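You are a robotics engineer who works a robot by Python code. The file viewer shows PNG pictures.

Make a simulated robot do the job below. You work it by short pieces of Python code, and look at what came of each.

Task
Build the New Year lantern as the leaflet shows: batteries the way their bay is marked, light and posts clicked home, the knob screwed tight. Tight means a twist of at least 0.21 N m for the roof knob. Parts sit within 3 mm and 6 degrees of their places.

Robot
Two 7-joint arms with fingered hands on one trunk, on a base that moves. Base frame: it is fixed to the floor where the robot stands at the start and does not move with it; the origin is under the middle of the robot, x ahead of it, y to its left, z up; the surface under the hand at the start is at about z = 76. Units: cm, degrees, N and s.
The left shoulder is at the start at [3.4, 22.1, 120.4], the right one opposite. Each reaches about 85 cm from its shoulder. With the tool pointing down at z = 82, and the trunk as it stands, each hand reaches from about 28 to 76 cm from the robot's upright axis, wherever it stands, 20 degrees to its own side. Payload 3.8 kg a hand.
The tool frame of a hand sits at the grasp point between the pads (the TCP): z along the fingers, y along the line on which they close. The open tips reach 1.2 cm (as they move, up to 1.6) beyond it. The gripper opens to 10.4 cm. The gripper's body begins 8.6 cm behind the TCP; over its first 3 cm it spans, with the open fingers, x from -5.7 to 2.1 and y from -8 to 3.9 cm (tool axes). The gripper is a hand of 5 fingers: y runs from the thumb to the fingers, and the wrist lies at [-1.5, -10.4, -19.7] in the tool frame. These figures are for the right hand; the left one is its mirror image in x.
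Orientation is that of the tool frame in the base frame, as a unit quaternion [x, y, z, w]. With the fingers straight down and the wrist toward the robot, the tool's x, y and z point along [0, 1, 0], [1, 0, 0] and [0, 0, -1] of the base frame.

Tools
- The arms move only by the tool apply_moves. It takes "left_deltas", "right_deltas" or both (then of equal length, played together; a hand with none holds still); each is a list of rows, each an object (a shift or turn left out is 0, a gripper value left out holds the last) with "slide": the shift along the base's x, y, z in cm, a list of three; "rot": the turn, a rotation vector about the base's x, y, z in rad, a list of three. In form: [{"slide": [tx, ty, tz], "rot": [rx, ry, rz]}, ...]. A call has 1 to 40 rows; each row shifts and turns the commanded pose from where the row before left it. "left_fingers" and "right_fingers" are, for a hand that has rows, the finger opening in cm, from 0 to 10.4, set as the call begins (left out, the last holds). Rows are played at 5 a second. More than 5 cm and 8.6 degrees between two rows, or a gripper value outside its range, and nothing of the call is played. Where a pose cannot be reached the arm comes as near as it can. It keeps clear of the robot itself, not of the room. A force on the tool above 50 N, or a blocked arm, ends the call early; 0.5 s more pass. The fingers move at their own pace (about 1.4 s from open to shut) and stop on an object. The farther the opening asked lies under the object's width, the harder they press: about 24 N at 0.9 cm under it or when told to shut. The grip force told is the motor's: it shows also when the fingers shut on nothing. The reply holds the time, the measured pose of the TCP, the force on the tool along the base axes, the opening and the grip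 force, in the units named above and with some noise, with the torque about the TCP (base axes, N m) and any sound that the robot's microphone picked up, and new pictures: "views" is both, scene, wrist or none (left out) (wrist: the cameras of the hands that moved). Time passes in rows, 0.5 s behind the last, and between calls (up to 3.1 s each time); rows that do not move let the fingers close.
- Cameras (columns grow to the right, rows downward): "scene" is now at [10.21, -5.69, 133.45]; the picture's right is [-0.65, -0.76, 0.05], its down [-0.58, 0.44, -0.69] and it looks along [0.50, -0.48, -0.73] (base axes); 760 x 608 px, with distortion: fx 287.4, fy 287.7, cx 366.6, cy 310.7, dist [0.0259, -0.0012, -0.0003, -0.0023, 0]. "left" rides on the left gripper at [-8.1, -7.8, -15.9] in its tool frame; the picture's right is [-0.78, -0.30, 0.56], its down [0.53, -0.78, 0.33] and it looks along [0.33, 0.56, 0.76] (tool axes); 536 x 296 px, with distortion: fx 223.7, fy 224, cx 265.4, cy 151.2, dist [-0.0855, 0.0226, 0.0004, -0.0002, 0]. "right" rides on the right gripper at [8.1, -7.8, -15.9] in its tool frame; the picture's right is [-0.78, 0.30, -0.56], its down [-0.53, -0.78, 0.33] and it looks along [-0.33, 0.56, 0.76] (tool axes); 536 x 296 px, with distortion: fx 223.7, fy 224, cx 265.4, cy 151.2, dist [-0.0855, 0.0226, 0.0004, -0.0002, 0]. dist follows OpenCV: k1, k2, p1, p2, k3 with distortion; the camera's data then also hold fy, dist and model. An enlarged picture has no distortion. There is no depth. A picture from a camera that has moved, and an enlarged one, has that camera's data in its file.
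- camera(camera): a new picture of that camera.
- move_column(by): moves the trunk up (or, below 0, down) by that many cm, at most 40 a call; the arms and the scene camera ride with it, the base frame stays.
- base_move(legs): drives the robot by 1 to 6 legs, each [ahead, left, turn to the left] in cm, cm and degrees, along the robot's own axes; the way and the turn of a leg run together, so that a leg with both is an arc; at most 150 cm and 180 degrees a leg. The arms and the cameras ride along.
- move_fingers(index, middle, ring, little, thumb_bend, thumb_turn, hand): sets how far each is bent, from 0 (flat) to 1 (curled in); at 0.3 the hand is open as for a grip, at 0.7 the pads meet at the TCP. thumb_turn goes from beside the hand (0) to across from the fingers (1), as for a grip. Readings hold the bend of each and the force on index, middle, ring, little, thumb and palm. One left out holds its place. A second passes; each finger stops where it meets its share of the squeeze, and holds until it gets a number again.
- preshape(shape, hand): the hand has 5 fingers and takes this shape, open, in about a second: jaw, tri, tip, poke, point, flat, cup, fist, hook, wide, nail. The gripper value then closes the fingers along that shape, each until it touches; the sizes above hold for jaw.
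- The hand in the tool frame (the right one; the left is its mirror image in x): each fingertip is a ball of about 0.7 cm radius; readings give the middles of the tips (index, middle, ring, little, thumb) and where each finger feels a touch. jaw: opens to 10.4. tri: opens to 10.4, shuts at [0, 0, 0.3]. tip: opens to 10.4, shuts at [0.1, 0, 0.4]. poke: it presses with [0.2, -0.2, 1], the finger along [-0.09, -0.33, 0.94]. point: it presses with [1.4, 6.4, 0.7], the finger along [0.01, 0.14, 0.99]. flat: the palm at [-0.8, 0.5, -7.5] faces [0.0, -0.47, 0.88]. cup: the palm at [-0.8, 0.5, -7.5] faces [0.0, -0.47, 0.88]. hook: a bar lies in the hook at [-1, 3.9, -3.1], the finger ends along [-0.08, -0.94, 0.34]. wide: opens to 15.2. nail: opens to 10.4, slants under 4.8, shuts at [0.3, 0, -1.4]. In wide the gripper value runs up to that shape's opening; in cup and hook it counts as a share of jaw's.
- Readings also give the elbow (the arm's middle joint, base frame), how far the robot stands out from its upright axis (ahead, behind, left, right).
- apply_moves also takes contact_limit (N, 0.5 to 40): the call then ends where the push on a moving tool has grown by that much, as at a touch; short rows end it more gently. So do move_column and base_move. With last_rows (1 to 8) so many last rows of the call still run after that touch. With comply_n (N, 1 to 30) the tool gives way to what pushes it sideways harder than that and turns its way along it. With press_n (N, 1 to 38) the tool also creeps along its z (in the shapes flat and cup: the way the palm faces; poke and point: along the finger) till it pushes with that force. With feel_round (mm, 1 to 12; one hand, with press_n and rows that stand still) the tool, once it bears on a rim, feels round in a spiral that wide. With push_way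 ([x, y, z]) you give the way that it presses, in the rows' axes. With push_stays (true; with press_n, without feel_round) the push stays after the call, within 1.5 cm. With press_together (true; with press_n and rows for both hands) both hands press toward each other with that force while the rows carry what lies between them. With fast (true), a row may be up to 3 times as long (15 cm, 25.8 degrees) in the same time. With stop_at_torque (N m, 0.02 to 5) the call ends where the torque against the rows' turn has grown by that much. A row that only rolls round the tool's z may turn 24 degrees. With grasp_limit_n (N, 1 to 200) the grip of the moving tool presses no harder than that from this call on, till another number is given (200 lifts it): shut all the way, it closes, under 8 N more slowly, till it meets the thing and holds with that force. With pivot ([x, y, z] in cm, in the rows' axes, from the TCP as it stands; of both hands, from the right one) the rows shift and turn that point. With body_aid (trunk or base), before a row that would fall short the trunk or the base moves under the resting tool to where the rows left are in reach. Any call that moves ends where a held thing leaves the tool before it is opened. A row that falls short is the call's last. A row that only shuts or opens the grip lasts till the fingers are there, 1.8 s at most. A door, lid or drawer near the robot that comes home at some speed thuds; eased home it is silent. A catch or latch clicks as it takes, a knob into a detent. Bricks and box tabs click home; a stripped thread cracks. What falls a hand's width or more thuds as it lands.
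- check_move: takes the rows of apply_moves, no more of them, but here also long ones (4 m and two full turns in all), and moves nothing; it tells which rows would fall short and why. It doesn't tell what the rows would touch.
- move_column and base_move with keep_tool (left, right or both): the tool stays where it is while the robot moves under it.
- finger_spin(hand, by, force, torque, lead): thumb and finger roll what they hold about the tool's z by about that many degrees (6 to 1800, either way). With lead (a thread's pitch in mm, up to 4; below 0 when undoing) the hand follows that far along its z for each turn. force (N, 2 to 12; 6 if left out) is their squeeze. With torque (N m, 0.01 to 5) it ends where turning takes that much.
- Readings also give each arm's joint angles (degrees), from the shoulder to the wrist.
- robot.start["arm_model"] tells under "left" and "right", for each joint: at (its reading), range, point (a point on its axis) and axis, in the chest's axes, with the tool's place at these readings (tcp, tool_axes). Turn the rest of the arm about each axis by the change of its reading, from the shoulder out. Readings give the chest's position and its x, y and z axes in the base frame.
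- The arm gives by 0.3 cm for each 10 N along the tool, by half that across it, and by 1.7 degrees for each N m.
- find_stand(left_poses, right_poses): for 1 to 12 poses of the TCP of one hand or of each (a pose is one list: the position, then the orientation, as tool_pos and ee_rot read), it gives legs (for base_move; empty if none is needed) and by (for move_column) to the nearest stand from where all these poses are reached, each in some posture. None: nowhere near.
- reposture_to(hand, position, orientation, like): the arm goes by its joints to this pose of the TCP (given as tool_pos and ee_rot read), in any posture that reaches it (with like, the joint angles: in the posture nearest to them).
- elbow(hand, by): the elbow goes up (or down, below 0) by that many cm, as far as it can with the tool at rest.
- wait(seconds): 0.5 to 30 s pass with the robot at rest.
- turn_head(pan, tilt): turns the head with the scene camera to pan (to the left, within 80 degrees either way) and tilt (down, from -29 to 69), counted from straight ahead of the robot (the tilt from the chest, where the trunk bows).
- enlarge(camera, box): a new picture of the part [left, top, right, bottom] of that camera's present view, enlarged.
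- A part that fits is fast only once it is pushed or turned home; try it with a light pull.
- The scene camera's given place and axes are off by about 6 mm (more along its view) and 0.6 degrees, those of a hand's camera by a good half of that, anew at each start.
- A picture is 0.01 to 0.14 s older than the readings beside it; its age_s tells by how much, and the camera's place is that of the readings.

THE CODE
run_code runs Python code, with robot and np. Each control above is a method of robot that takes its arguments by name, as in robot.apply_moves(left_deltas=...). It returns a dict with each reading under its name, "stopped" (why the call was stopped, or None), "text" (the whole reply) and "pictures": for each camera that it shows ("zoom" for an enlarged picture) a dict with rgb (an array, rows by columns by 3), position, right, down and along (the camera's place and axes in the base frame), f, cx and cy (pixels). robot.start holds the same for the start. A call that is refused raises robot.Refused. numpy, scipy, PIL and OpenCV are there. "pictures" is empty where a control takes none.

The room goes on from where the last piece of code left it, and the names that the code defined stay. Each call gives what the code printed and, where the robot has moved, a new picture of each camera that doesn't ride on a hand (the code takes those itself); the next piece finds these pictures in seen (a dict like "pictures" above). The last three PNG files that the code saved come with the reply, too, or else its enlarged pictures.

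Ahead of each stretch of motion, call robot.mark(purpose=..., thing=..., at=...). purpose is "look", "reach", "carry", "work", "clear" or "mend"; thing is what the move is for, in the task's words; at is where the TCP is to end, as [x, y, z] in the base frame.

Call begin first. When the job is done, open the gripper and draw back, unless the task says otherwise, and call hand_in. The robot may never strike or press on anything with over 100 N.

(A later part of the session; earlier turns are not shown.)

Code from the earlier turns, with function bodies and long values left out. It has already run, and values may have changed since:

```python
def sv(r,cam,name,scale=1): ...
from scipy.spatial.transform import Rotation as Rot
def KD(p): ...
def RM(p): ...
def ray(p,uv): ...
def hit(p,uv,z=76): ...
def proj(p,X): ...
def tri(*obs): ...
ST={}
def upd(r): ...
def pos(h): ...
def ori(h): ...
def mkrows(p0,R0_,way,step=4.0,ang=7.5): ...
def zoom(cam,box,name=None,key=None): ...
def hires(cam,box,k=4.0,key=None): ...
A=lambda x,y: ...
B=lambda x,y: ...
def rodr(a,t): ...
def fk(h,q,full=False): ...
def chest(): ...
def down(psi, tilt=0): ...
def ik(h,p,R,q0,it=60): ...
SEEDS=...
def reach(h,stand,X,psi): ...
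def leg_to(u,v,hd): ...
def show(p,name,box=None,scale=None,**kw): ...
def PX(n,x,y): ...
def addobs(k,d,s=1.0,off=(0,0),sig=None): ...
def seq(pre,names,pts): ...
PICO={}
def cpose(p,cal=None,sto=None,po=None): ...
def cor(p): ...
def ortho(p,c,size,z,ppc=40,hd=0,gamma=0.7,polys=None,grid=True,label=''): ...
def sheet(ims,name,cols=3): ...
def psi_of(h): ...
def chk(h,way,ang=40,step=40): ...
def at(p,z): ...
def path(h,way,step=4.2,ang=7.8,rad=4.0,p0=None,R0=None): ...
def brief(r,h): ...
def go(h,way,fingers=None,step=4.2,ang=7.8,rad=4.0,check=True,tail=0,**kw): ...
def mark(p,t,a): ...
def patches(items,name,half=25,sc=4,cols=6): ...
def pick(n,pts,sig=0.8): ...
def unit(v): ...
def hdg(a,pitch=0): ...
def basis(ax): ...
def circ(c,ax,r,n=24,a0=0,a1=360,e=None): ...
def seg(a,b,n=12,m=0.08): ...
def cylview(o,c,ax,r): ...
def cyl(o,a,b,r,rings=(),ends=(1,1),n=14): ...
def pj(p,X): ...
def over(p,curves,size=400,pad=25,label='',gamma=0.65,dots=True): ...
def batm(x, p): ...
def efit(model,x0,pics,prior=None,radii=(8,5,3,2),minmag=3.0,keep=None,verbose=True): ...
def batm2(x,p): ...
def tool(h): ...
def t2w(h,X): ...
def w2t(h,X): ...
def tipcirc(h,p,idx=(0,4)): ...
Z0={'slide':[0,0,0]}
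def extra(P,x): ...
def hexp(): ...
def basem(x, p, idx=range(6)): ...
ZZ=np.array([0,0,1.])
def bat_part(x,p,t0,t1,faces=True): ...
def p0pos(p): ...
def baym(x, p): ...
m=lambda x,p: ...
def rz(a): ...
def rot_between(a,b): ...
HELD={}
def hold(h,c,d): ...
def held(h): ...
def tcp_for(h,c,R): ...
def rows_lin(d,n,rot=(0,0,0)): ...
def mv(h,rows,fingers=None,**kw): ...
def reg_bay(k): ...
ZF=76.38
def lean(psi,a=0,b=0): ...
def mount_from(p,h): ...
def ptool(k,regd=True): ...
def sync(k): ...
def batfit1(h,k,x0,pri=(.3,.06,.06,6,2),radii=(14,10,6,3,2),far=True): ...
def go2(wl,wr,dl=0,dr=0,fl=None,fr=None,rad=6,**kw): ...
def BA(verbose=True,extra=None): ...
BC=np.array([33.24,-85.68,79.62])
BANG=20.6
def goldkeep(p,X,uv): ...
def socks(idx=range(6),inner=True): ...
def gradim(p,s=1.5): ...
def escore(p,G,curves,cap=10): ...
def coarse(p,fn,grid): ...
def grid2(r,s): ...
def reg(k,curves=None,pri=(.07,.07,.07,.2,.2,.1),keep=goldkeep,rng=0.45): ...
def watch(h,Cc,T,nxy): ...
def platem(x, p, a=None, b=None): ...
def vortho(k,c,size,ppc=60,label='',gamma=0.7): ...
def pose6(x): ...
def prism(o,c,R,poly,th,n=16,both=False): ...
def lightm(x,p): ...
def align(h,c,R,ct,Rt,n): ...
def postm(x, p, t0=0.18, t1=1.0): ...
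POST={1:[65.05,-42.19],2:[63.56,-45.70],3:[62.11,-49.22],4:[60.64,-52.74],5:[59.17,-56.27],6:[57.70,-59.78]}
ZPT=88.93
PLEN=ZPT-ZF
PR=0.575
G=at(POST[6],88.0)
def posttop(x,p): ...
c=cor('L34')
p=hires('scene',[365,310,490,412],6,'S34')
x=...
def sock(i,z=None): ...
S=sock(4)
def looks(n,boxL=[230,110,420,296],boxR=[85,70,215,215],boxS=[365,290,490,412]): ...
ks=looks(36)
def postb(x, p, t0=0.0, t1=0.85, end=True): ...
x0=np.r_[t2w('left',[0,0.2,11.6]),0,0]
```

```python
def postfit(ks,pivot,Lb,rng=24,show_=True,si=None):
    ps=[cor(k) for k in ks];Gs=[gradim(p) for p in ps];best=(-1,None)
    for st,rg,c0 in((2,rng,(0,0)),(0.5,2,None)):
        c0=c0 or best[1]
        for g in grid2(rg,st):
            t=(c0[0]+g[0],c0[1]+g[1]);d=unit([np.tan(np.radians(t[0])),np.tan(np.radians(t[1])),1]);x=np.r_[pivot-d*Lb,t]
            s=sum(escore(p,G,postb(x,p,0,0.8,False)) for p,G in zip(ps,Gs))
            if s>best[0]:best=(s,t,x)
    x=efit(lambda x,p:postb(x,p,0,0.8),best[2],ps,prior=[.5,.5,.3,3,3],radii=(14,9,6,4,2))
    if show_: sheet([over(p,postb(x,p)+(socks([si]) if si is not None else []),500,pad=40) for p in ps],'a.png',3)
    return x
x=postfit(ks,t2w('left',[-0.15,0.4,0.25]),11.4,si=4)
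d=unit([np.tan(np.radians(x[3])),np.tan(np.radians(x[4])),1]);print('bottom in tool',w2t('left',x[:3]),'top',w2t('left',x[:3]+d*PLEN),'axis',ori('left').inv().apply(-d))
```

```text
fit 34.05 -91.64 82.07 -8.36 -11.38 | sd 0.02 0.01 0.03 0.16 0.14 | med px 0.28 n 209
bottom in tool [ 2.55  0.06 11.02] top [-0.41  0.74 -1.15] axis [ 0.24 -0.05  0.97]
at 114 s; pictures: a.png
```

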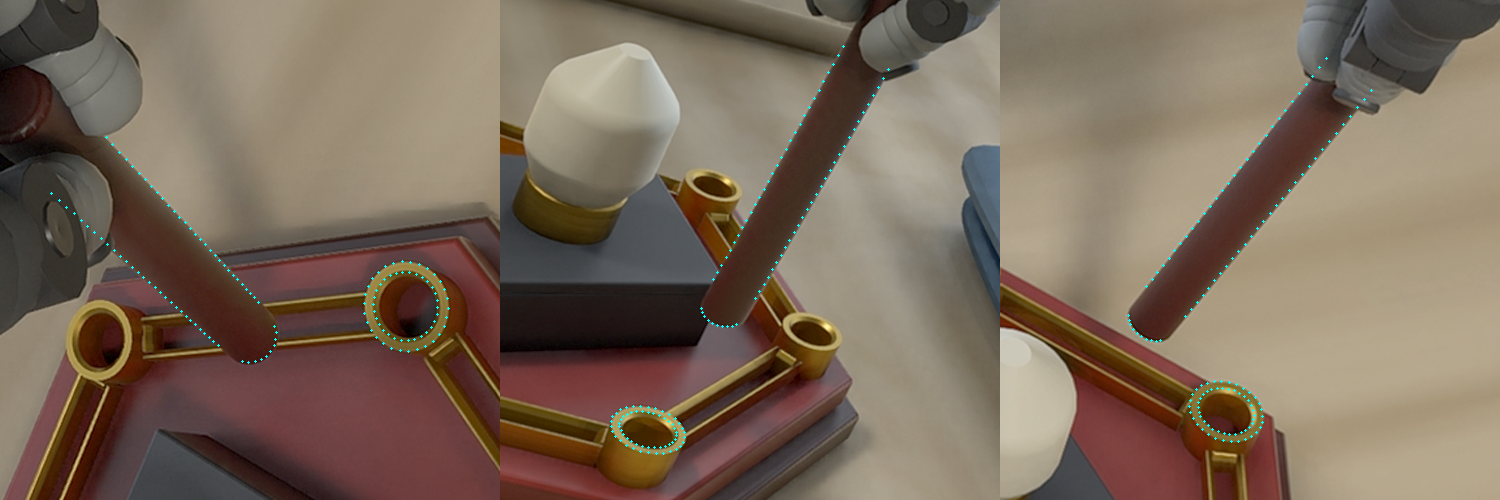

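```python
def paxis(x): return unit([np.tan(np.radians(x[3])),np.tan(np.radians(x[4])),1])
def post_align(x,S,z,n):
    D=rot_between(paxis(x),ZZ);return align('left',np.array(x[:3]),Rot.identity(),at(S,z),D,n)
def post_meas(n,si,show_=True,rng=6):
    ks=looks(n);b,d=held('left');ps=[cor(k) for k in ks];Gs=[gradim(p) for p in ps];piv=b+d*11.3;t0=np.degrees(np.arctan(d[:2]/d[2]));best=(-1,)
    for g in grid2(rng,0.75):
        t=t0+g;dd=paxis(np.r_[0,0,0,t]);x=np.r_[piv-dd*11.3,t];s=sum(escore(p,G,postb(x,p,0,0.8,False)) for p,G in zip(ps,Gs))
        if s>best[0]:best=(s,x)
    x=efit(lambda x,p:postb(x,p,0,0.8),best[1],ps,prior=[.5,.5,.3,3,3],radii=(12,8,5,3,2))
    if show_: sheet([over(p,postb(x,p)+socks([si]),450,pad=30) for p in ps],'a.png',3)
    hold('left',x[:3],paxis(x));print('bottom-socket',x[:3]-sock(si),'tilt',x[3:],'in tool',*HELD['left']);return x
hold('left',x[:3],paxis(x))
rows=post_align(x,S,80.6,5)+[Z0];print(robot.check_move(left_deltas=rows)['text'].split('\n')[0])
r=mv('left',rows);print(ST['left_touch'],ST['left_fingertips'])
x=post_meas(37,4)
```

```text
every row is in reach
t 115.7 left pos [ 31.8  -92.29  91.93] psi -49.4 z [-0.15 -0.19 -0.97] F [1.1, -0.2, -0.3] T [0.04, 0.02, -0.03] w 0.02 gf 11.2 ff [8.8, 7.8, 0.0, 0.0, 8.3, 0.1] | stopped: None
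[[-0.68, 0.97, 0.23], [0.34, 0.45, -0.02], None, None, [0.01, -0.06, 0.22]] [[-1.1, 1.09, 0.51], [0.85, -0.18, 0.12], [2.51, -0.4, -6.58], [3.69, -0.45, -7.11], [-0.03, -0.49, 0.2]]
R37 reg fit -0.00 -0.08 0.02 0.25 0.17 0.03 | sd 0.05 0.06 0.05 0.05 0.05 0.06 | med px 0.25 n 180
S37 reg fit 0.02 0.03 0.05 0.14 -0.03 -0.09 | sd 0.06 0.06 0.05 0.07 0.06 0.06 | med px 0.24 n 175
L37 reg fit -0.00 0.01 0.03 0.06 -0.14 -0.14 | sd 0.07 0.07 0.06 0.04 0.04 0.05 | med px 0.26 n 70
fit 32.15 -93.06 80.55 -0.11 0.46 | sd 0.02 0.01 0.03 0.17 0.14 | med px 0.28 n 207
bottom-socket [0.13 0.02 0.93] tilt [-0.11  0.46] in tool [ 2.45  0.23 11.07] [-0.23  0.04 -0.97]
at 116 s; pictures: scene, a.png
```

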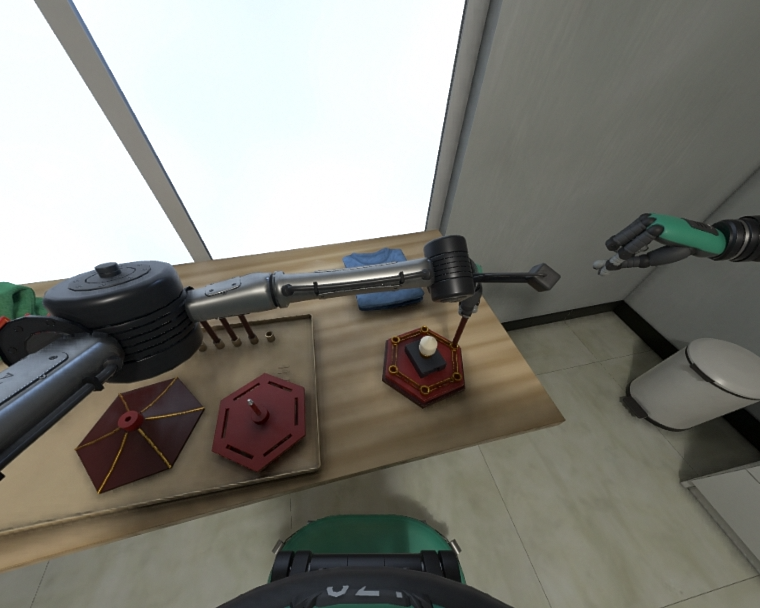

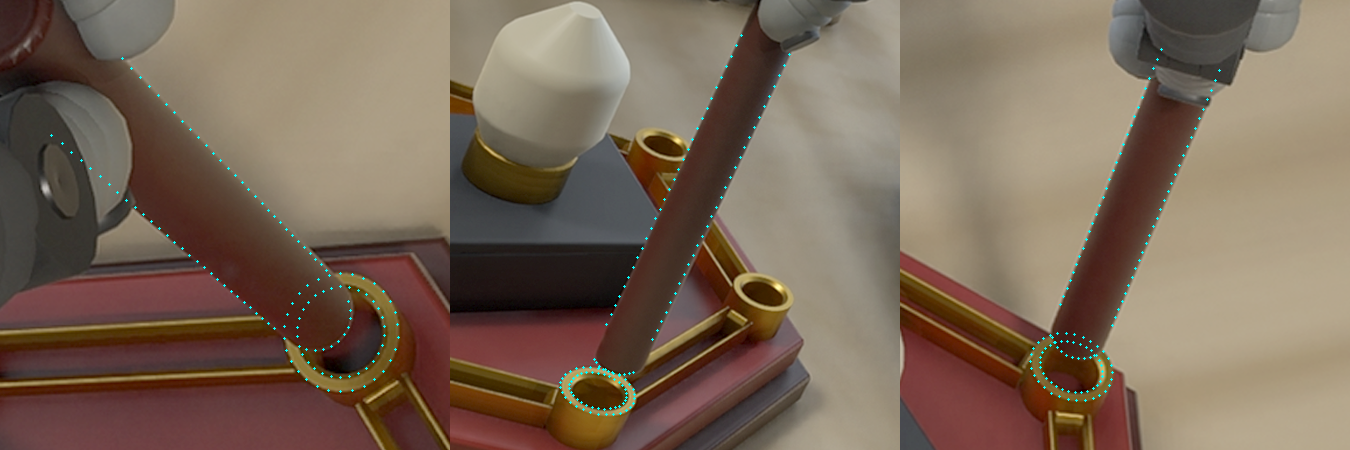

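```python
rows=rows_lin(at(S,80.15)-x[:3],2)+rows_lin(-1.7*ZZ,6)
r=mv('left',rows,contact_limit=4);print(held('left')[0]-S)
x=post_meas(38,4,rng=2)
```

```text
t 117.7 left pos [ 31.46 -92.29  89.99] psi -49.4 z [-0.14 -0.19 -0.97] F [0.3, 0.1, -0.2] T [-0.01, 0.01, 0.03] w 0.02 gf 11.3 ff [8.8, 7.8, 0.0, 0.0, 8.4, 0.0] | stopped: None
[-0.18  0.08 -0.94]
R38 reg fit 0.00 -0.08 0.02 0.25 0.17 0.03 | sd 0.05 0.06 0.05 0.05 0.05 0.06 | med px 0.25 n 167
S38 reg fit 0.02 0.03 0.04 0.14 -0.03 -0.09 | sd 0.06 0.06 0.05 0.07 0.06 0.06 | med px 0.25 n 175
L38 reg fit 0.00 0.00 -0.00 0.17 -0.06 -0.07 | sd 0.07 0.07 0.06 0.04 0.04 0.07 | med px 0.23 n 51
fit 31.99 -93.13 78.50 -0.57 0.76 | sd 0.02 0.02 0.05 0.21 0.17 | med px 0.53 n 203
bottom-socket [-0.02 -0.05 -1.12] tilt [-0.57  0.76] in tool [ 2.49  0.27 11.11] [-0.23  0.03 -0.97]
at 118 s; pictures: scene, a.png
```

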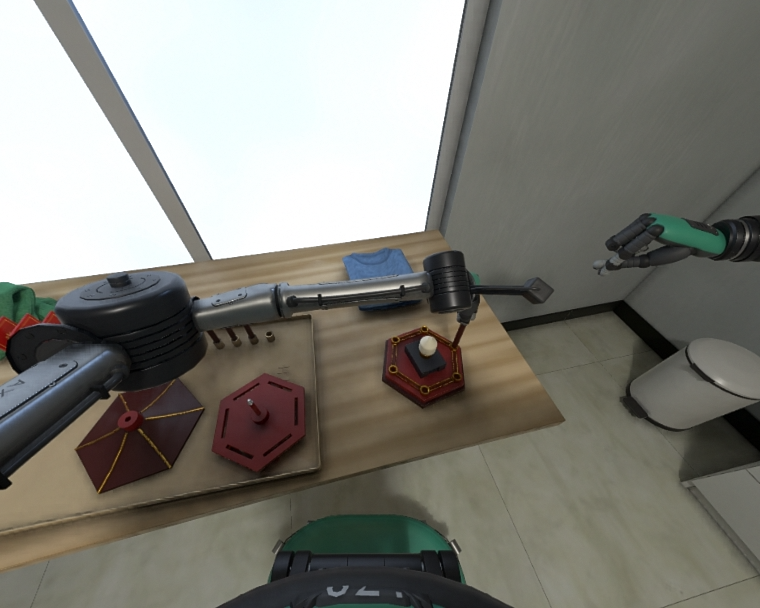

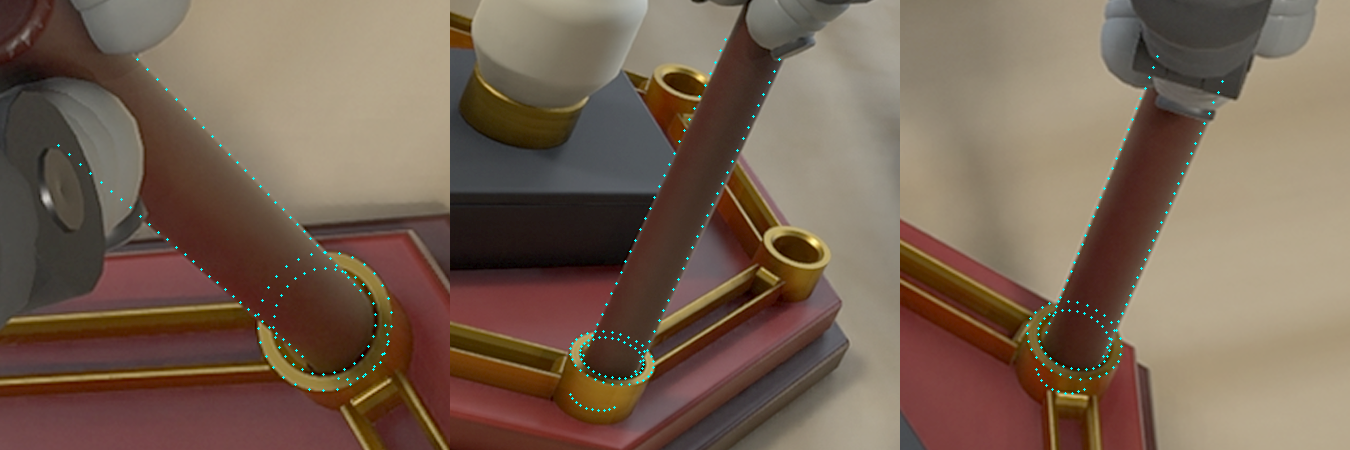

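```python
mark('work','post',pos('left')-[0,0,0.4])
r=mv('left',[Z0]*8,press_n=13,push_way=[0,0,-1]);print(held('left')[0]-S,ST['left_touch'],ST['left_fingertips'])
```

```text
t 119.7 left pos [ 31.26 -92.44  89.12] psi -49.7 z [-0.14 -0.19 -0.97] F [-3.1, 0.8, 8.2] T [0.05, -0.07, -0.06] w 0.02 gf 15.8 ff [6.6, 5.3, 0.1, 0.0, 13.8, 0.1] | stopped: None
   > heard: snap
[-0.31 -0.17 -1.85] [[-0.63, 1.33, -1.34], [0.69, 1.01, -0.58], None, None, [-0.06, 0.31, 0.07]] [[-0.77, 0.66, 0.37], [1.09, -0.52, -0.01], [2.51, -0.4, -6.58], [3.69, -0.45, -7.11], [-0.04, 0.01, 0.02]]
at 120 s; pictures: scene
```

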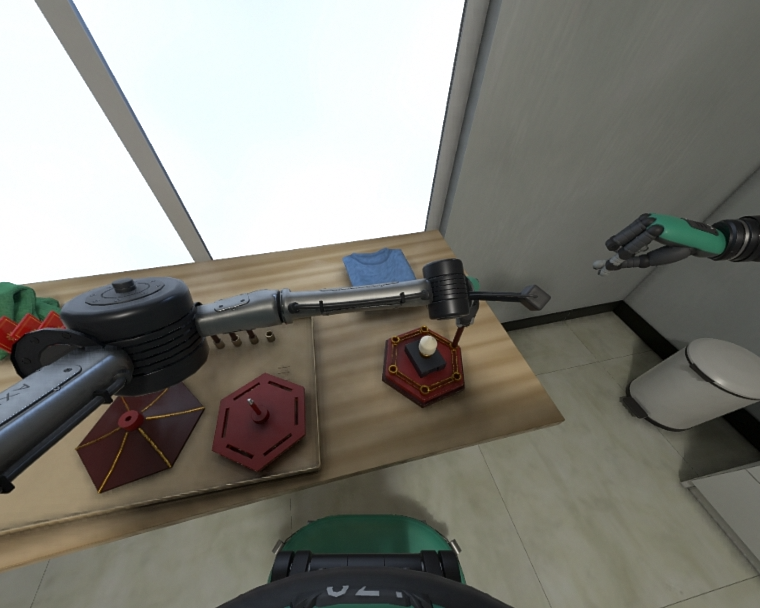

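```python
ks=looks(39);ps=[cor(k) for k in ks]
x=efit(lambda x,p:postb(np.r_[x[:2],78.3,x[2:]],p,0.12,0.8,False),np.r_[S[:2],0,0],ps,prior=[.1,.1,3,3],radii=(12,8,5,3,2));x=np.r_[x[:2],78.3,x[2:]]
top=x[:3]+paxis(x)*PLEN;print(w2t('left',top),w2t('left',top-1.8*ZZ))
sheet([over(p,[circ(top,ZZ,PR),circ(top-2*ZZ,ZZ,PR)],500,pad=pd) for p,pd in zip(ps,(140,70,60))],'a.png',3)
```

```text
R39 reg fit -0.02 -0.06 0.02 0.27 0.10 0.00 | sd 0.05 0.05 0.05 0.05 0.05 0.06 | med px 0.25 n 174
S39 reg fit 0.02 0.03 0.04 0.15 -0.04 -0.09 | sd 0.06 0.06 0.05 0.07 0.07 0.06 | med px 0.25 n 175
L39 reg fit 0.00 0.00 0.01 0.15 -0.08 -0.02 | sd 0.07 0.07 0.06 0.04 0.03 0.06 | med px 0.24 n 51
fit 31.99 -93.06 0.67 -0.17 | sd 0.02 0.02 0.24 0.20 | med px 0.42 n 167
[-0.18  1.15 -1.85] [ 0.24  1.05 -0.1 ]
at 120 s; pictures: a.png
```

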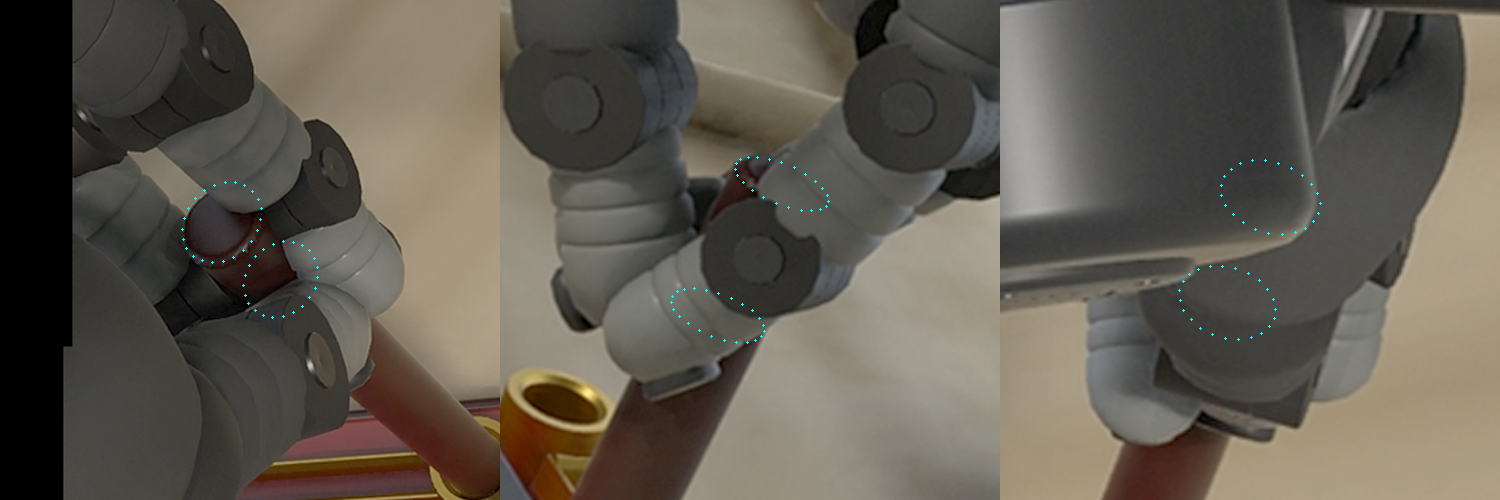

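```python
b=ST['left_bend'];print(b)
mark('clear','post',pos('left')+[0,0,6])
r=upd(robot.move_fingers(index=0.52,middle=float(b[1]-0.02),thumb_bend=0.52,hand='left'));brief(r,'left');print(ST['left_fingertips'],ST['left_touch'])
sx=unit(at(ori('left').apply([1,0,0]),0))
r=mv('left',[{'slide':list(0.5*sx+0.2*ZZ)},{'slide':list(0.3*sx+0.8*ZZ)},{'slide':list(2.2*ZZ)},{'slide':list(2.0*ZZ)}])
hires('right',[85,70,215,215],6,'R40');hires('scene',[365,290,490,412],6,'S40');reg('R40');reg('S40')
ps=[cor('R40'),cor('S40')]
def postseat(x,p,i):  # top xyz
    a=sock(i,79.6);d=unit(x[:3]-a);return cyl(p['position'],a+d*0.6,x[:3]-0.2*d,PR,ends=(0,0),n=24)+[circ(x[:3],d,0.47,20,0,342)]
x=efit(lambda x,p:postseat(x,p,4),at(S,90.85),ps,prior=[.3,.3,.3],radii=(8,5,3,2));print(x-S)
sheet([over(p,postseat(x,p,4)+socks(inner=False),600) for p in ps],'a.png',2)
```

```text
[0.7, 0.74, 1.0, 1.0, 0.73, 1.0]
t 121.0 left pos [ 31.45 -92.27  88.53] psi -49.3 z [-0.14 -0.19 -0.97] F [0.2, -0.9, 1.1] T [0.01, 0.02, 0.01] w 3.81 gf 0.1 ff [0.0, 0.0, 0.1, 0.1, 0.1, 0.1] | stopped: None
[[-1.03, 2.21, 0.33], [1.12, -0.34, -0.01], [2.51, -0.4, -6.58], [3.69, -0.45, -7.11], [0.43, -2.91, 0.28]] [[-0.63, 1.33, -1.34], [0.69, 1.01, -0.58], None, None, [-0.06, 0.31, 0.07]]
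t 122.2 left pos [ 31.93 -91.72  93.76] psi -49.3 z [-0.14 -0.19 -0.97] F [0.1, -0.4, -0.5] T [0.01, -0.02, -0.05] w 4.7 gf 0.1 ff [0.1, 0.1, 0.0, 0.0, 0.0, 0.0] | stopped: None
R40 reg fit -0.00 -0.09 0.02 0.35 0.18 0.04 | sd 0.05 0.06 0.05 0.05 0.05 0.06 | med px 0.27 n 174
S40 reg fit 0.02 0.03 0.04 0.14 -0.03 -0.09 | sd 0.06 0.06 0.05 0.07 0.06 0.06 | med px 0.25 n 175
fit 32.02 -93.14 90.99 | sd 0.02 0.02 0.02 | med px 0.27 n 121
[ 0.01 -0.06 11.37]
at 122 s; pictures: scene, a.png
```

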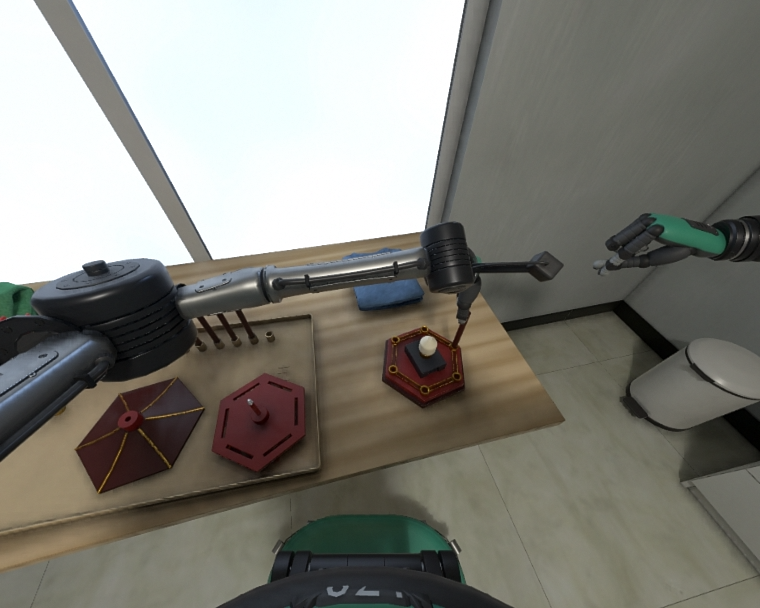

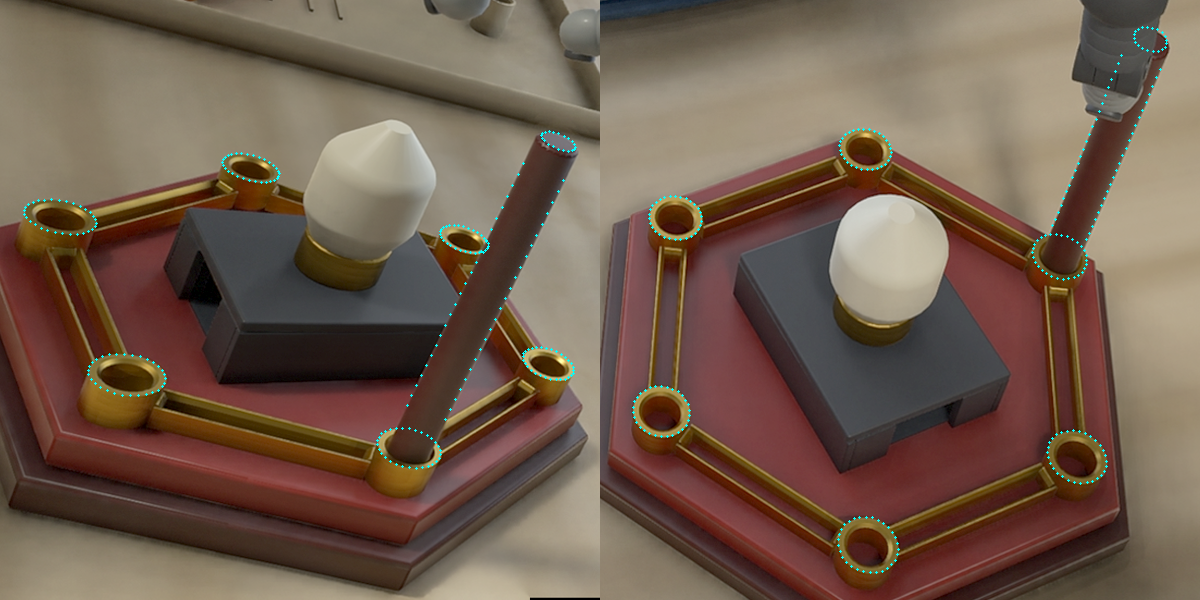

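```python
def post_hover(i,n,psi=-23):
    G=at(POST[i],88.0);mark('reach','post',G)
    r=go('left',[(at(pos('left'),96),None),(at(G,95.5),down(psi)),(at(G,90.6),None)],fingers=2.8,rad=4)
    q=hires('left',[230,110,420,296],5,'L%d'%n);sync('L%d'%n);c=cor('L%d'%n)
    g=coarse(c,lambda g:posttop(at(POST[i],ZPT)+[g[0],g[1],0],c),grid2(0.45,0.05))
    x=efit(posttop,at(POST[i],ZPT)+[g[0],g[1],0],[c],prior=[.3,.3,.02],radii=(5,3,2));t=w2t('left',x[:3]);print('post top in tool',t,ST['left_fingertips'][0],ST['left_fingertips'][4])
    over(c,posttop(x,c)+tipcirc('left',c),500,dots=False).save('a.png');return t
mark('reach','post',at(POST[5],88))
r=upd(robot.preshape(shape='tip',hand='left'))
t=post_hover(5,41)
```

```text
t 127.0 left pos [ 59.35 -56.41  90.44] psi -23.0 z [ 0. -0. -1.] F [-0.8, 0.1, 0.5] T [-0.01, 0.02, 0.0] w 2.87 gf 0.0 ff [0.0, 0.0, 0.0, 0.0, 0.0, 0.1] | stopped: None
fit 59.22 -56.09 88.93 | sd 0.02 0.01 0.02 | med px 0.70 n 72
post top in tool [ 0.22 -0.24  1.6 ] [-0.02, 2.14, 0.38] [-0.02, -2.14, 0.28]
at 127 s; pictures: scene, a.png
```

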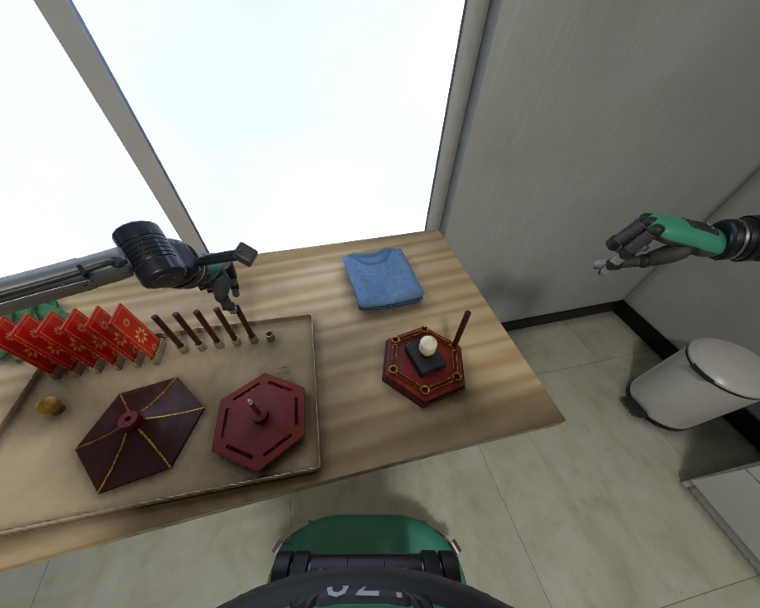

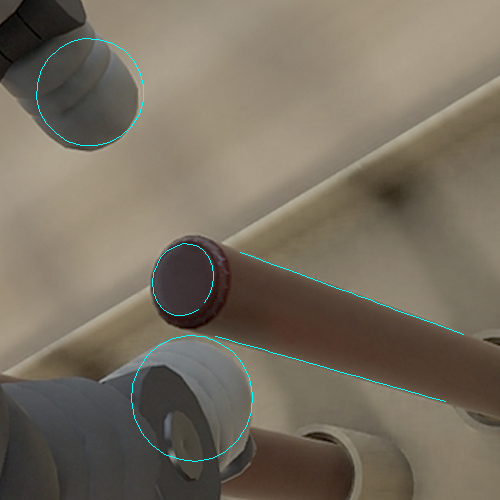

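```python
def post_grip(t,n,i):
    r=mv('left',rows_lin(ori('left').apply([t[0]+0.06,t[1]+0.04,t[2]+0.9]),3))
    r=mv('left',[Z0]*3,fingers=0,grasp_limit_n=14);print(ST['left_touch'],ST['left_fingertips'])
    q=hires('left',[230,110,420,296],5,'L%d'%n);sync('L%d'%n);c=cor('L%d'%n)
    over(c,posttop(at(POST[i],ZPT),c)+tipcirc('left',c),500,dots=False).save('a.png')
post_grip(t,42,5)
```

```text
t 128.1 left pos [ 59.1  -55.96  88.04] psi -23.0 z [ 0. -0. -1.] F [-0.8, 0.2, 0.4] T [-0.04, 0.0, -0.01] w 2.87 gf 0.0 ff [0.0, 0.1, 0.0, 0.0, 0.0, 0.0] | stopped: None
t 130.2 left pos [ 59.14 -55.94  88.05] psi -23.0 z [ 0. -0. -1.] F [0.5, -0.5, 0.3] T [-0.01, -0.04, 0.06] w 0.73 gf 14.0 ff [12.1, 0.1, 0.0, 0.0, 12.0, 0.0] | stopped: None
[[-0.22, 0.6, 0.41], None, None, None, [-0.07, -0.48, 0.28]] [[-0.11, 1.04, 0.38], [0.86, -0.25, -5.51], [2.47, -0.55, -6.42], [3.65, -0.74, -6.92], [-0.01, -1.03, 0.27]]
at 130 s; pictures: scene, a.png
```

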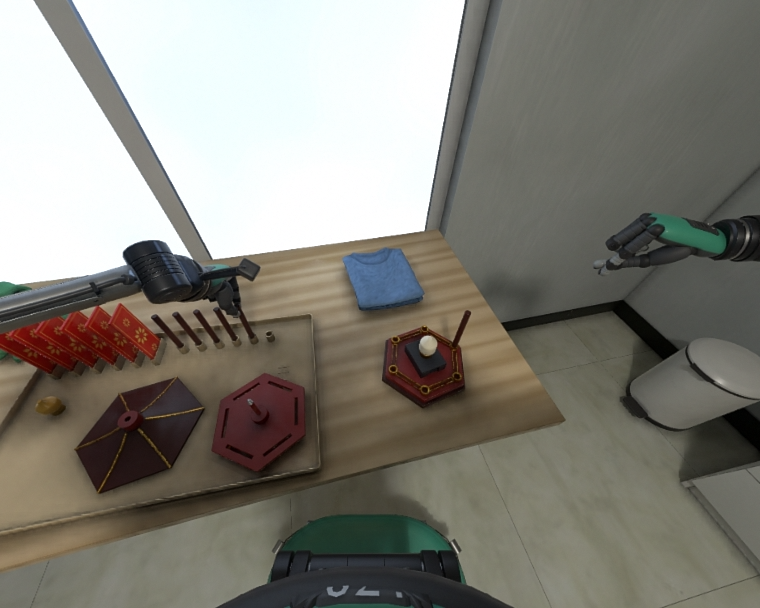

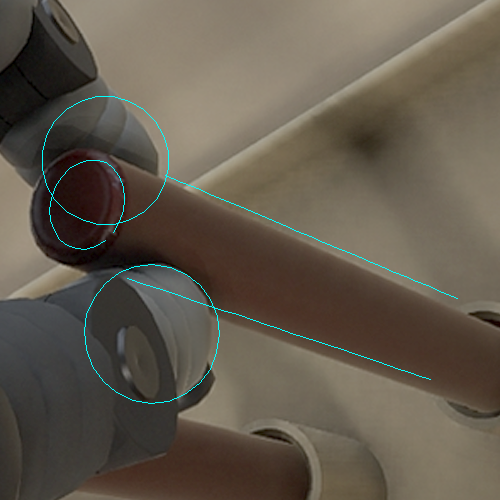

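```python
def post_carry(si,n,psi,via=None,z=96.5):
    S=sock(si);mark('carry','post',at(S,90));p=pos('left');hold('left',t2w('left',[-0.1,0.05,11.6]),ZZ)
    way=[(at(p,93),None),(at(p,z)+[-2,-3,0],None)]+([(at(v,z),down(psi)) for v in via] if via else [])+[(at(S,z-1),down(psi)),(at(S,92.6),None)]
    r=go('left',way,rad=4);print(ST['left_touch'],ST['left_fingertips'][0],ST['left_fingertips'][4])
    return post_meas(n,si,rng=9)
x=post_carry(5,43,-50)
```

```text
t 133.5 left pos [ 39.13 -90.25  94.4 ] psi -49.8 z [-0.  0. -1.] F [0.5, 0.2, -0.3] T [0.01, 0.0, 0.03] w 0.03 gf 2.4 ff [0.0, 0.1, 0.0, 0.1, 0.1, 0.1] | stopped: stopped in row 14 (left hand): the held thing left the tool; the commanded pose is now the measured one
   > heard: thud
   > stopped in row 14 (left hand): the held thing left the tool; the commanded pose is now the measured one
[[-0.22, 0.6, 0.41], None, None, None, [-0.07, -0.48, 0.28]] [-0.17, 0.72, 0.5] [-0.03, -0.66, 0.26]
R43 reg fit 0.00 -0.09 0.02 0.35 0.16 0.04 | sd 0.05 0.06 0.05 0.05 0.05 0.06 | med px 0.26 n 174
S43 reg fit 0.02 0.03 0.04 0.14 -0.04 -0.09 | sd 0.06 0.06 0.05 0.07 0.06 0.06 | med px 0.23 n 175
L43 reg fit -0.00 0.02 0.01 0.07 0.05 -0.17 | sd 0.07 0.07 0.05 0.04 0.04 0.04 | med px 0.23 n 90
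fit 37.65 -89.08 83.17 8.13 -5.90 | sd 0.04 0.03 0.08 1.50 1.27 | med px 0.87 n 42
bottom-socket [-1.39  1.36  3.55] tilt [ 8.13 -5.9 ] in tool [-0.57 -1.84 11.16] [ 0.04  0.16 -0.99]
at 134 s; pictures: scene, a.png
```

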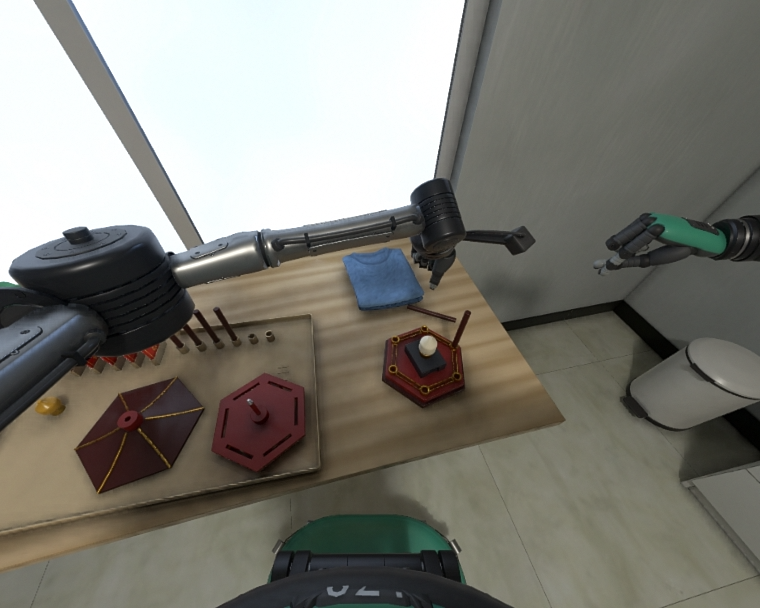

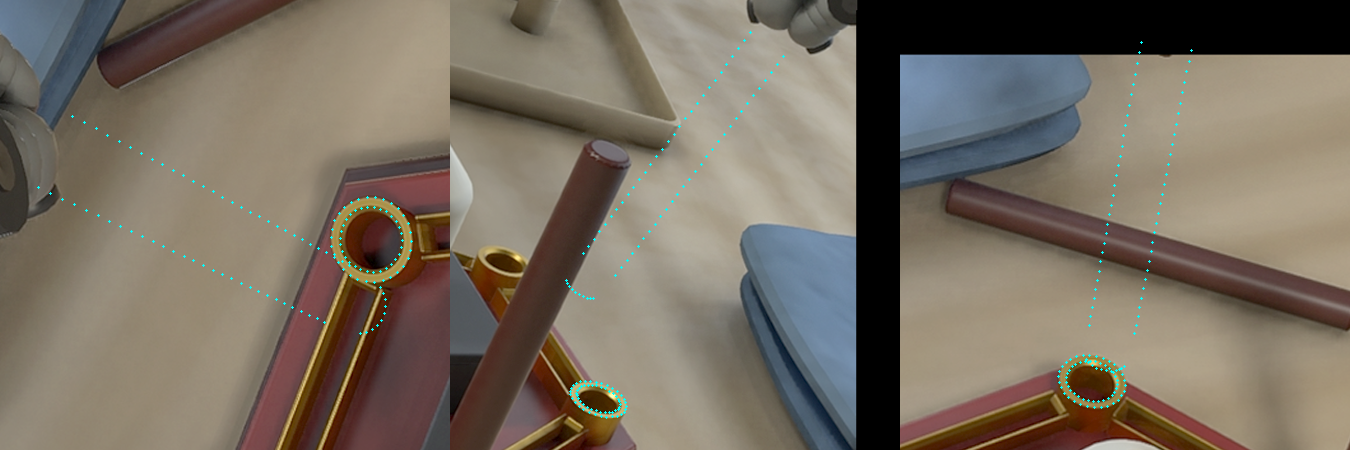

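```python
hires('scene',[335,240,490,412],6,'S44');PICO['S44']=PICO['S43'];hires('left',[230,0,536,250],5,'L44');PICO['L44']=PICO['L43'];hires('right',[130,100,260,230],6,'R44');PICO['R44']=PICO['R43']
show(cor('S44'),'a.png',scale=0.9);show(cor('L44'),'b.png',scale=0.6);show(cor('R44'),'c.png',scale=0.9)
```

```text
a.png box [0, 0, 928, 1032] scale 0.900
b.png box [0, 0, 1673, 1362] scale 0.600
c.png box [0, 0, 818, 810] scale 0.900
at 134 s; pictures: a.png, b.png, c.png
```

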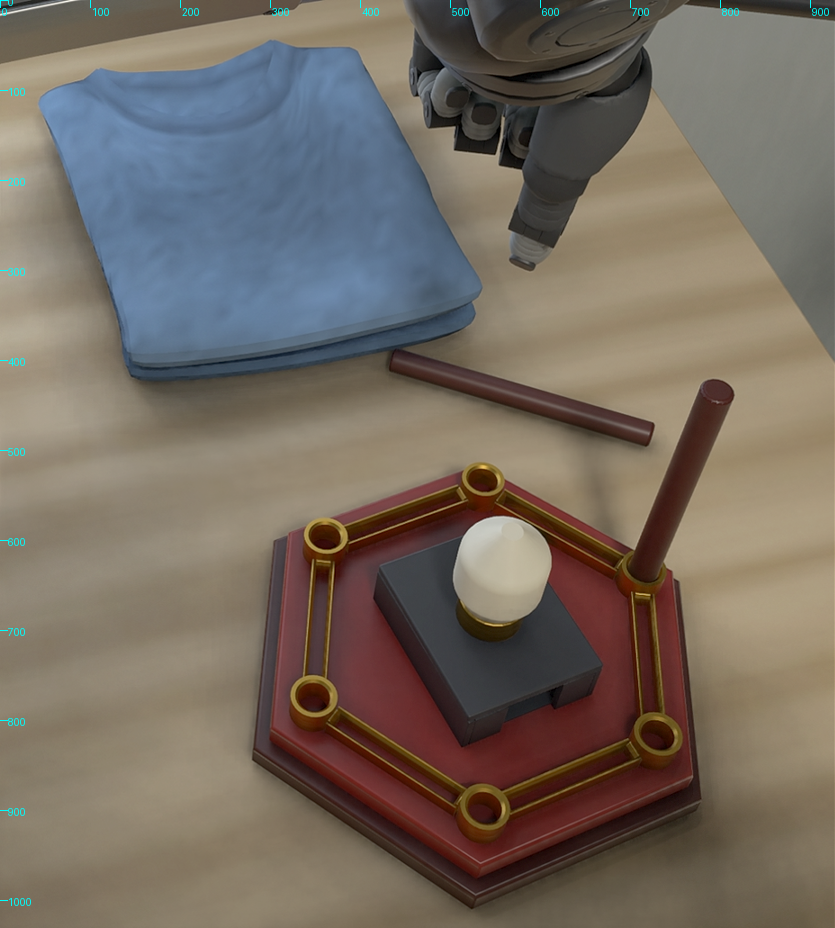

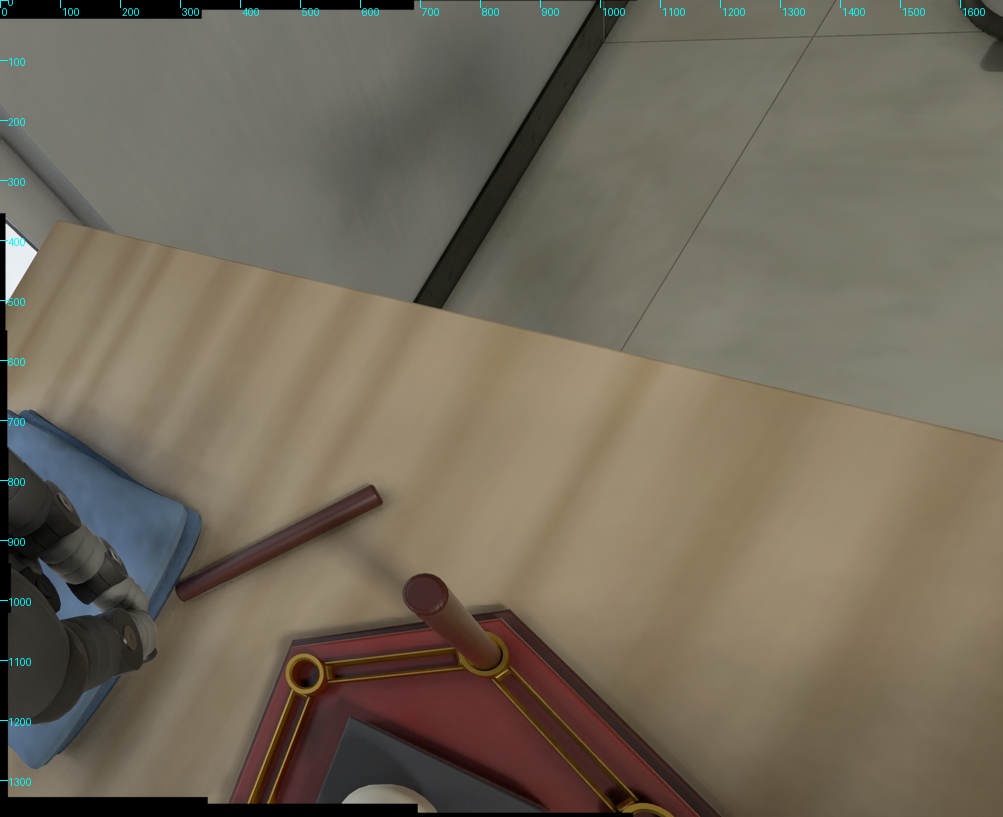

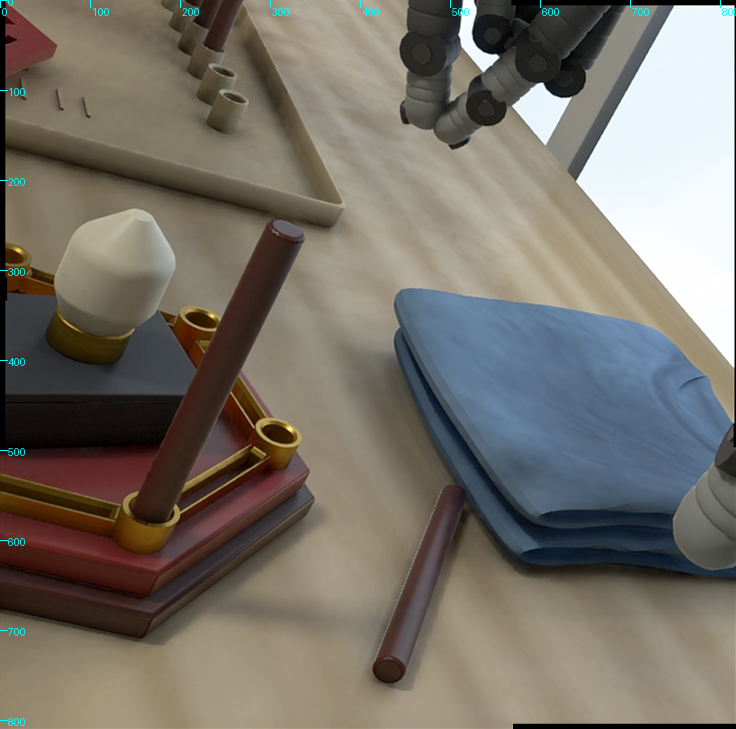

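```python
E1=tri(PX('a',393,360),PX('b',180,593),PX('c',454,490));E2=tri(PX('a',651,434),PX('b',377,494),PX('c',389,669));print(E1,E2)
def lym(x,p):
    d=hdg(x[3]);return cyl(p['position'],x[:3]-d*(PLEN/2-0.06),x[:3]+d*(PLEN/2-0.06),PR,ends=(1,1),n=24)
dd=E2[0]-E1[0];xp=efit(lym,np.r_[(E1[0]+E2[0])/2,np.degrees(np.arctan2(dd[1],dd[0]))],['S44','L44','R44'],prior=[.3,.3,.3,2],radii=(6,4,2))
pd=hdg(xp[3]);EA=xp[:3]-pd*PLEN/2;EB=xp[:3]+pd*PLEN/2;print(EA,EB)
cp,cR=chest()
def reachR(h,X,R,seeds=None):
    p=cR.T@(np.array(X)-cp);Rr=cR.T@R.as_matrix();best=(99,None)
    for s in [ST[h+'_joint angles']]+SEEDS[h]:
        q,e=ik(h,p,Rr,s)
        if e<best[0]:best=(e,q)
        if e==0:break
    return best
import warnings;warnings.filterwarnings('ignore')
for h in('left','right'):
  for nm,X in(('A',EA+1.5*pd),('mid',xp[:3]),('B',EB-1.5*pd)):
    for ps in(xp[3]+90,xp[3]-90):
        print(h,nm,'psi %.0f'%ps,[(l,round(reachR(h,X+[0,0,0.7],lean(ps,l))[0],1)) for l in(-45,-25,0,25,45)])
```

```text
(array([ 48.3 , -93.13,  76.78]), [0.05, 0.02, 0.03]) (array([  38.34, -100.4 ,   76.68]), [0.02, 0.04, 0.03])
fit 43.37 -96.82 76.59 -144.23 | sd 0.02 0.01 0.02 0.12 | med px 0.28 n 216
[ 48.46 -93.16  76.59] [  38.27 -100.49   76.59]
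left A psi -54 [(-45, np.float64(3.2)), (-25, 0), (0, 0), (25, np.float64(1.7)), (45, np.float64(4.9))]
left A psi -234 [(-45, np.float64(21.8)), (-25, np.float64(19.4)), (0, np.float64(16.2)), (25, np.float64(15.1)), (45, np.float64(16.2))]
left mid psi -54 [(-45, np.float64(3.2)), (-25, np.float64(0.1)), (0, np.float64(0.5)), (25, np.float64(4.1)), (45, np.float64(7.4))]
left mid psi -234 [(-45, np.float64(23.6)), (-25, np.float64(21.6)), (0, np.float64(17.3)), (25, np.float64(13.9)), (45, np.float64(15.1))]
left B psi -54 [(-45, np.float64(3.5)), (-25, np.float64(0.6)), (0, np.float64(2.0)), (25, np.float64(6.0)), (45, np.float64(9.8))]
left B psi -234 [(-45, np.float64(25.5)), (-25, np.float64(23.3)), (0, np.float64(19.0)), (25, np.float64(14.9)), (45, np.float64(14.6))]
right A psi -54 [(-45, np.float64(3.0)), (-25, 0), (0, 0), (25, 0), (45, 0)]
right A psi -234 [(-45, np.float64(5.7)), (-25, np.float64(6.5)), (0, np.float64(9.2)), (25, np.float64(13.1)), (45, np.float64(15.5))]
right mid psi -54 [(-45, np.float64(0.4)), (-25, 0), (0, 0), (25, 0), (45, 0)]
right mid psi -234 [(-45, np.float64(5.0)), (-25, np.float64(4.9)), (0, np.float64(7.5)), (25, np.float64(11.1)), (45, np.float64(13.3))]
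right B psi -54 [(-45, 0), (-25, 0), (0, 0), (25, 0), (45, 0)]
right B psi -234 [(-45, np.float64(4.3)), (-25, np.float64(4.9)), (0, np.float64(5.8)), (25, np.float64(9.2)), (45, np.float64(11.3))]
at 134 s; pictures: none, as the robot has not moved
```

```python
def hand_spheres(h,w=1.2):
    o=w/2+0.7
    S=[(0,-o,0.3,.8),(0,-o-1.1,-1.4,.9),(0,-o*.6-2.6,-4.8,1.2),(0,-3.2,-7,1.9),(0,-3,-9.5,2),(0.8,o,0.4,.8),(0.8,o+1,-1,.8),(0.8,o*.7+2.3,-3.4,.9),(0.9,3.1+o*.2,-5.7,.9),(0.9,2.9,-8,1.3),(-0.9,o,0.4,.8),(-0.9,o+1,-1,.8),(-0.9,o*.7+2.3,-3.4,.9),(-0.9,2.9,-8,1.3),
       (-2.6,2,-3.2,.9),(-4.3,1.6,-3.9,.9),(-2.6,-0.2,-4,.9),(-4.0,-0.3,-4.7,.9),(-2.7,2.6,-8,1.2),(-4.5,2,-8,1.3),(-4.4,1.9,-6,1.0)]
    for x in(0,-3.5):
        for t in(0,.33,.66,1):S.append((x,1.2-6*t,-9.3-4.2*t,2.3))
    S+=[(-1.5,-6.5,-14.7,3.4),(-1.5,-8.5,-17.2,3.6),(-1.5,-10.4,-19.7,4.5),(8.1,-7.8,-16.3,3.2),(3.5,-9,-18,2)]
    S=np.array(S,float)
    if h=='left':S[:,0]*=-1
    return S
def clearance(h,rows,obst,extra=None,w=1.2,p0=None,R0=None):
    """obst: name->(xy, ztop, r) upright capsules"""
    S=hand_spheres(h,w)
    if extra is not None:S=np.vstack([S,extra])
    p=pos(h) if p0 is None else np.array(p0,float);R=ori(h) if R0 is None else R0;out={k:(99,) for k in obst};out['table']=(99,)
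    for n,rw in enumerate(rows):
        for _ in range(3):
            p=p+np.array(rw['slide'])/3;R=Rot.from_rotvec(np.array(rw.get('rot',[0,0,0]))/3)*R;X=p+R.apply(S[:,:3])
            for k,(xy,zt,r) in obst.items():
                dh=np.maximum(np.linalg.norm(X[:,:2]-xy[:2],axis=1)-r,0);dz=np.maximum(X[:,2]-zt,0);d=np.hypot(dh,dz)-S[:,3];j=d.argmin()
                if d[j]<out[k][0]:out[k]=(round(float(d[j]),1),n,int(j))
            d=X[:,2]-S[:,3]-76;j=d.argmin()
            if d[j]<out['table'][0]:out['table']=(round(float(d[j]),1),n,int(j))
    return out
OB={'p4':(sock(4),91,.6),'bulb':(BC,86.5,1.7),'bay':(BC,80.8,4.7),'base':(BC,78.5,9.6)}
sheet([ortho('S44',xp,16,77.0,35,hd=xp[3]+90,label='S z77'),ortho('L44',xp,16,78.0,35,hd=xp[3]+90,label='L z78')],'a.png',2)
Rp=down(xp[3]+90);GP=at(xp,77.3)
def side(hd_): # right hand, thumb up
    z=hdg(hd_);return Rot.from_matrix(np.array([ZZ,np.cross(z,ZZ),z]).T)
pst=np.array([(t,0,0.7,0.6) for t in np.arange(-6,6.1,1)])
w1=[([36,-106,96],down(-20)),(at(GP,92)+[0,-1,0],Rp),(at(GP,83),None),(GP,None)];rw=path('right',w1,rad=5);print(clearance('right',rw,OB,w=2.4))
for hd_ in(25,36,50):
    Rs=side(hd_);T=at(sock(3),86.9)-Rs.apply([0,0,0.7])
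    w2=[(at(GP,86)+[0,-1,0],None),([38,-105,94],Rp*Rot.from_euler('y',30,degrees=True)),([23,-101,94],Rs),(at(T,91)+[-2,-1,0],None),(T,None)]
    rw=path('right',w2,p0=GP,R0=Rp,rad=5);print(hd_,len(rw),clearance('right',rw,OB,pst,p0=GP,R0=Rp));chk('right',w1+w2+[(T-[0,0,2.3],None)])
```

```text
{'p4': (2.5, 18, 29), 'bulb': (5.3, 18, 29), 'bay': (5.6, 18, 2), 'base': (1.6, 18, 1), 'table': (0.1, 18, 5)}
25 19 {'p4': (2.6, 0, 29), 'bulb': (5.2, 18, 34), 'bay': (2.2, 18, 34), 'base': (1.8, 18, 34), 'table': (0.8, 0, 34)}
12 rows: right hand would fall short: row 3, 4, 5, 6 (row 3: the arm would meet the other arm; short by 0.4 cm and 1.0 degrees; another posture of the arm reaches the last pose; with body_aid the robot looks for a place from which the rows are in reach)
36 19 {'p4': (2.6, 0, 29), 'bulb': (5.1, 18, 10), 'bay': (2.2, 18, 34), 'base': (1.8, 18, 34), 'table': (0.8, 0, 34)}
12 rows: right hand would fall short: row 3, 4, 5, 6 (row 3: the arm would meet the other arm; short by 0.4 cm and 1.0 degrees; another posture of the arm reaches the last pose; with body_aid the robot looks for a place from which the rows are in reach)
50 19 {'p4': (2.6, 0, 29), 'bulb': (4.7, 18, 10), 'bay': (2.2, 18, 34), 'base': (1.8, 18, 34), 'table': (0.8, 0, 34)}
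12 rows: right hand would fall short: row 3, 4, 5, 6 (row 3: the arm would meet the other arm; short by 0.4 cm and 1.0 degrees; another posture of the arm reaches the last pose; with body_aid the robot looks for a place from which the rows are in reach)
at 134 s; pictures: scene, a.png
```

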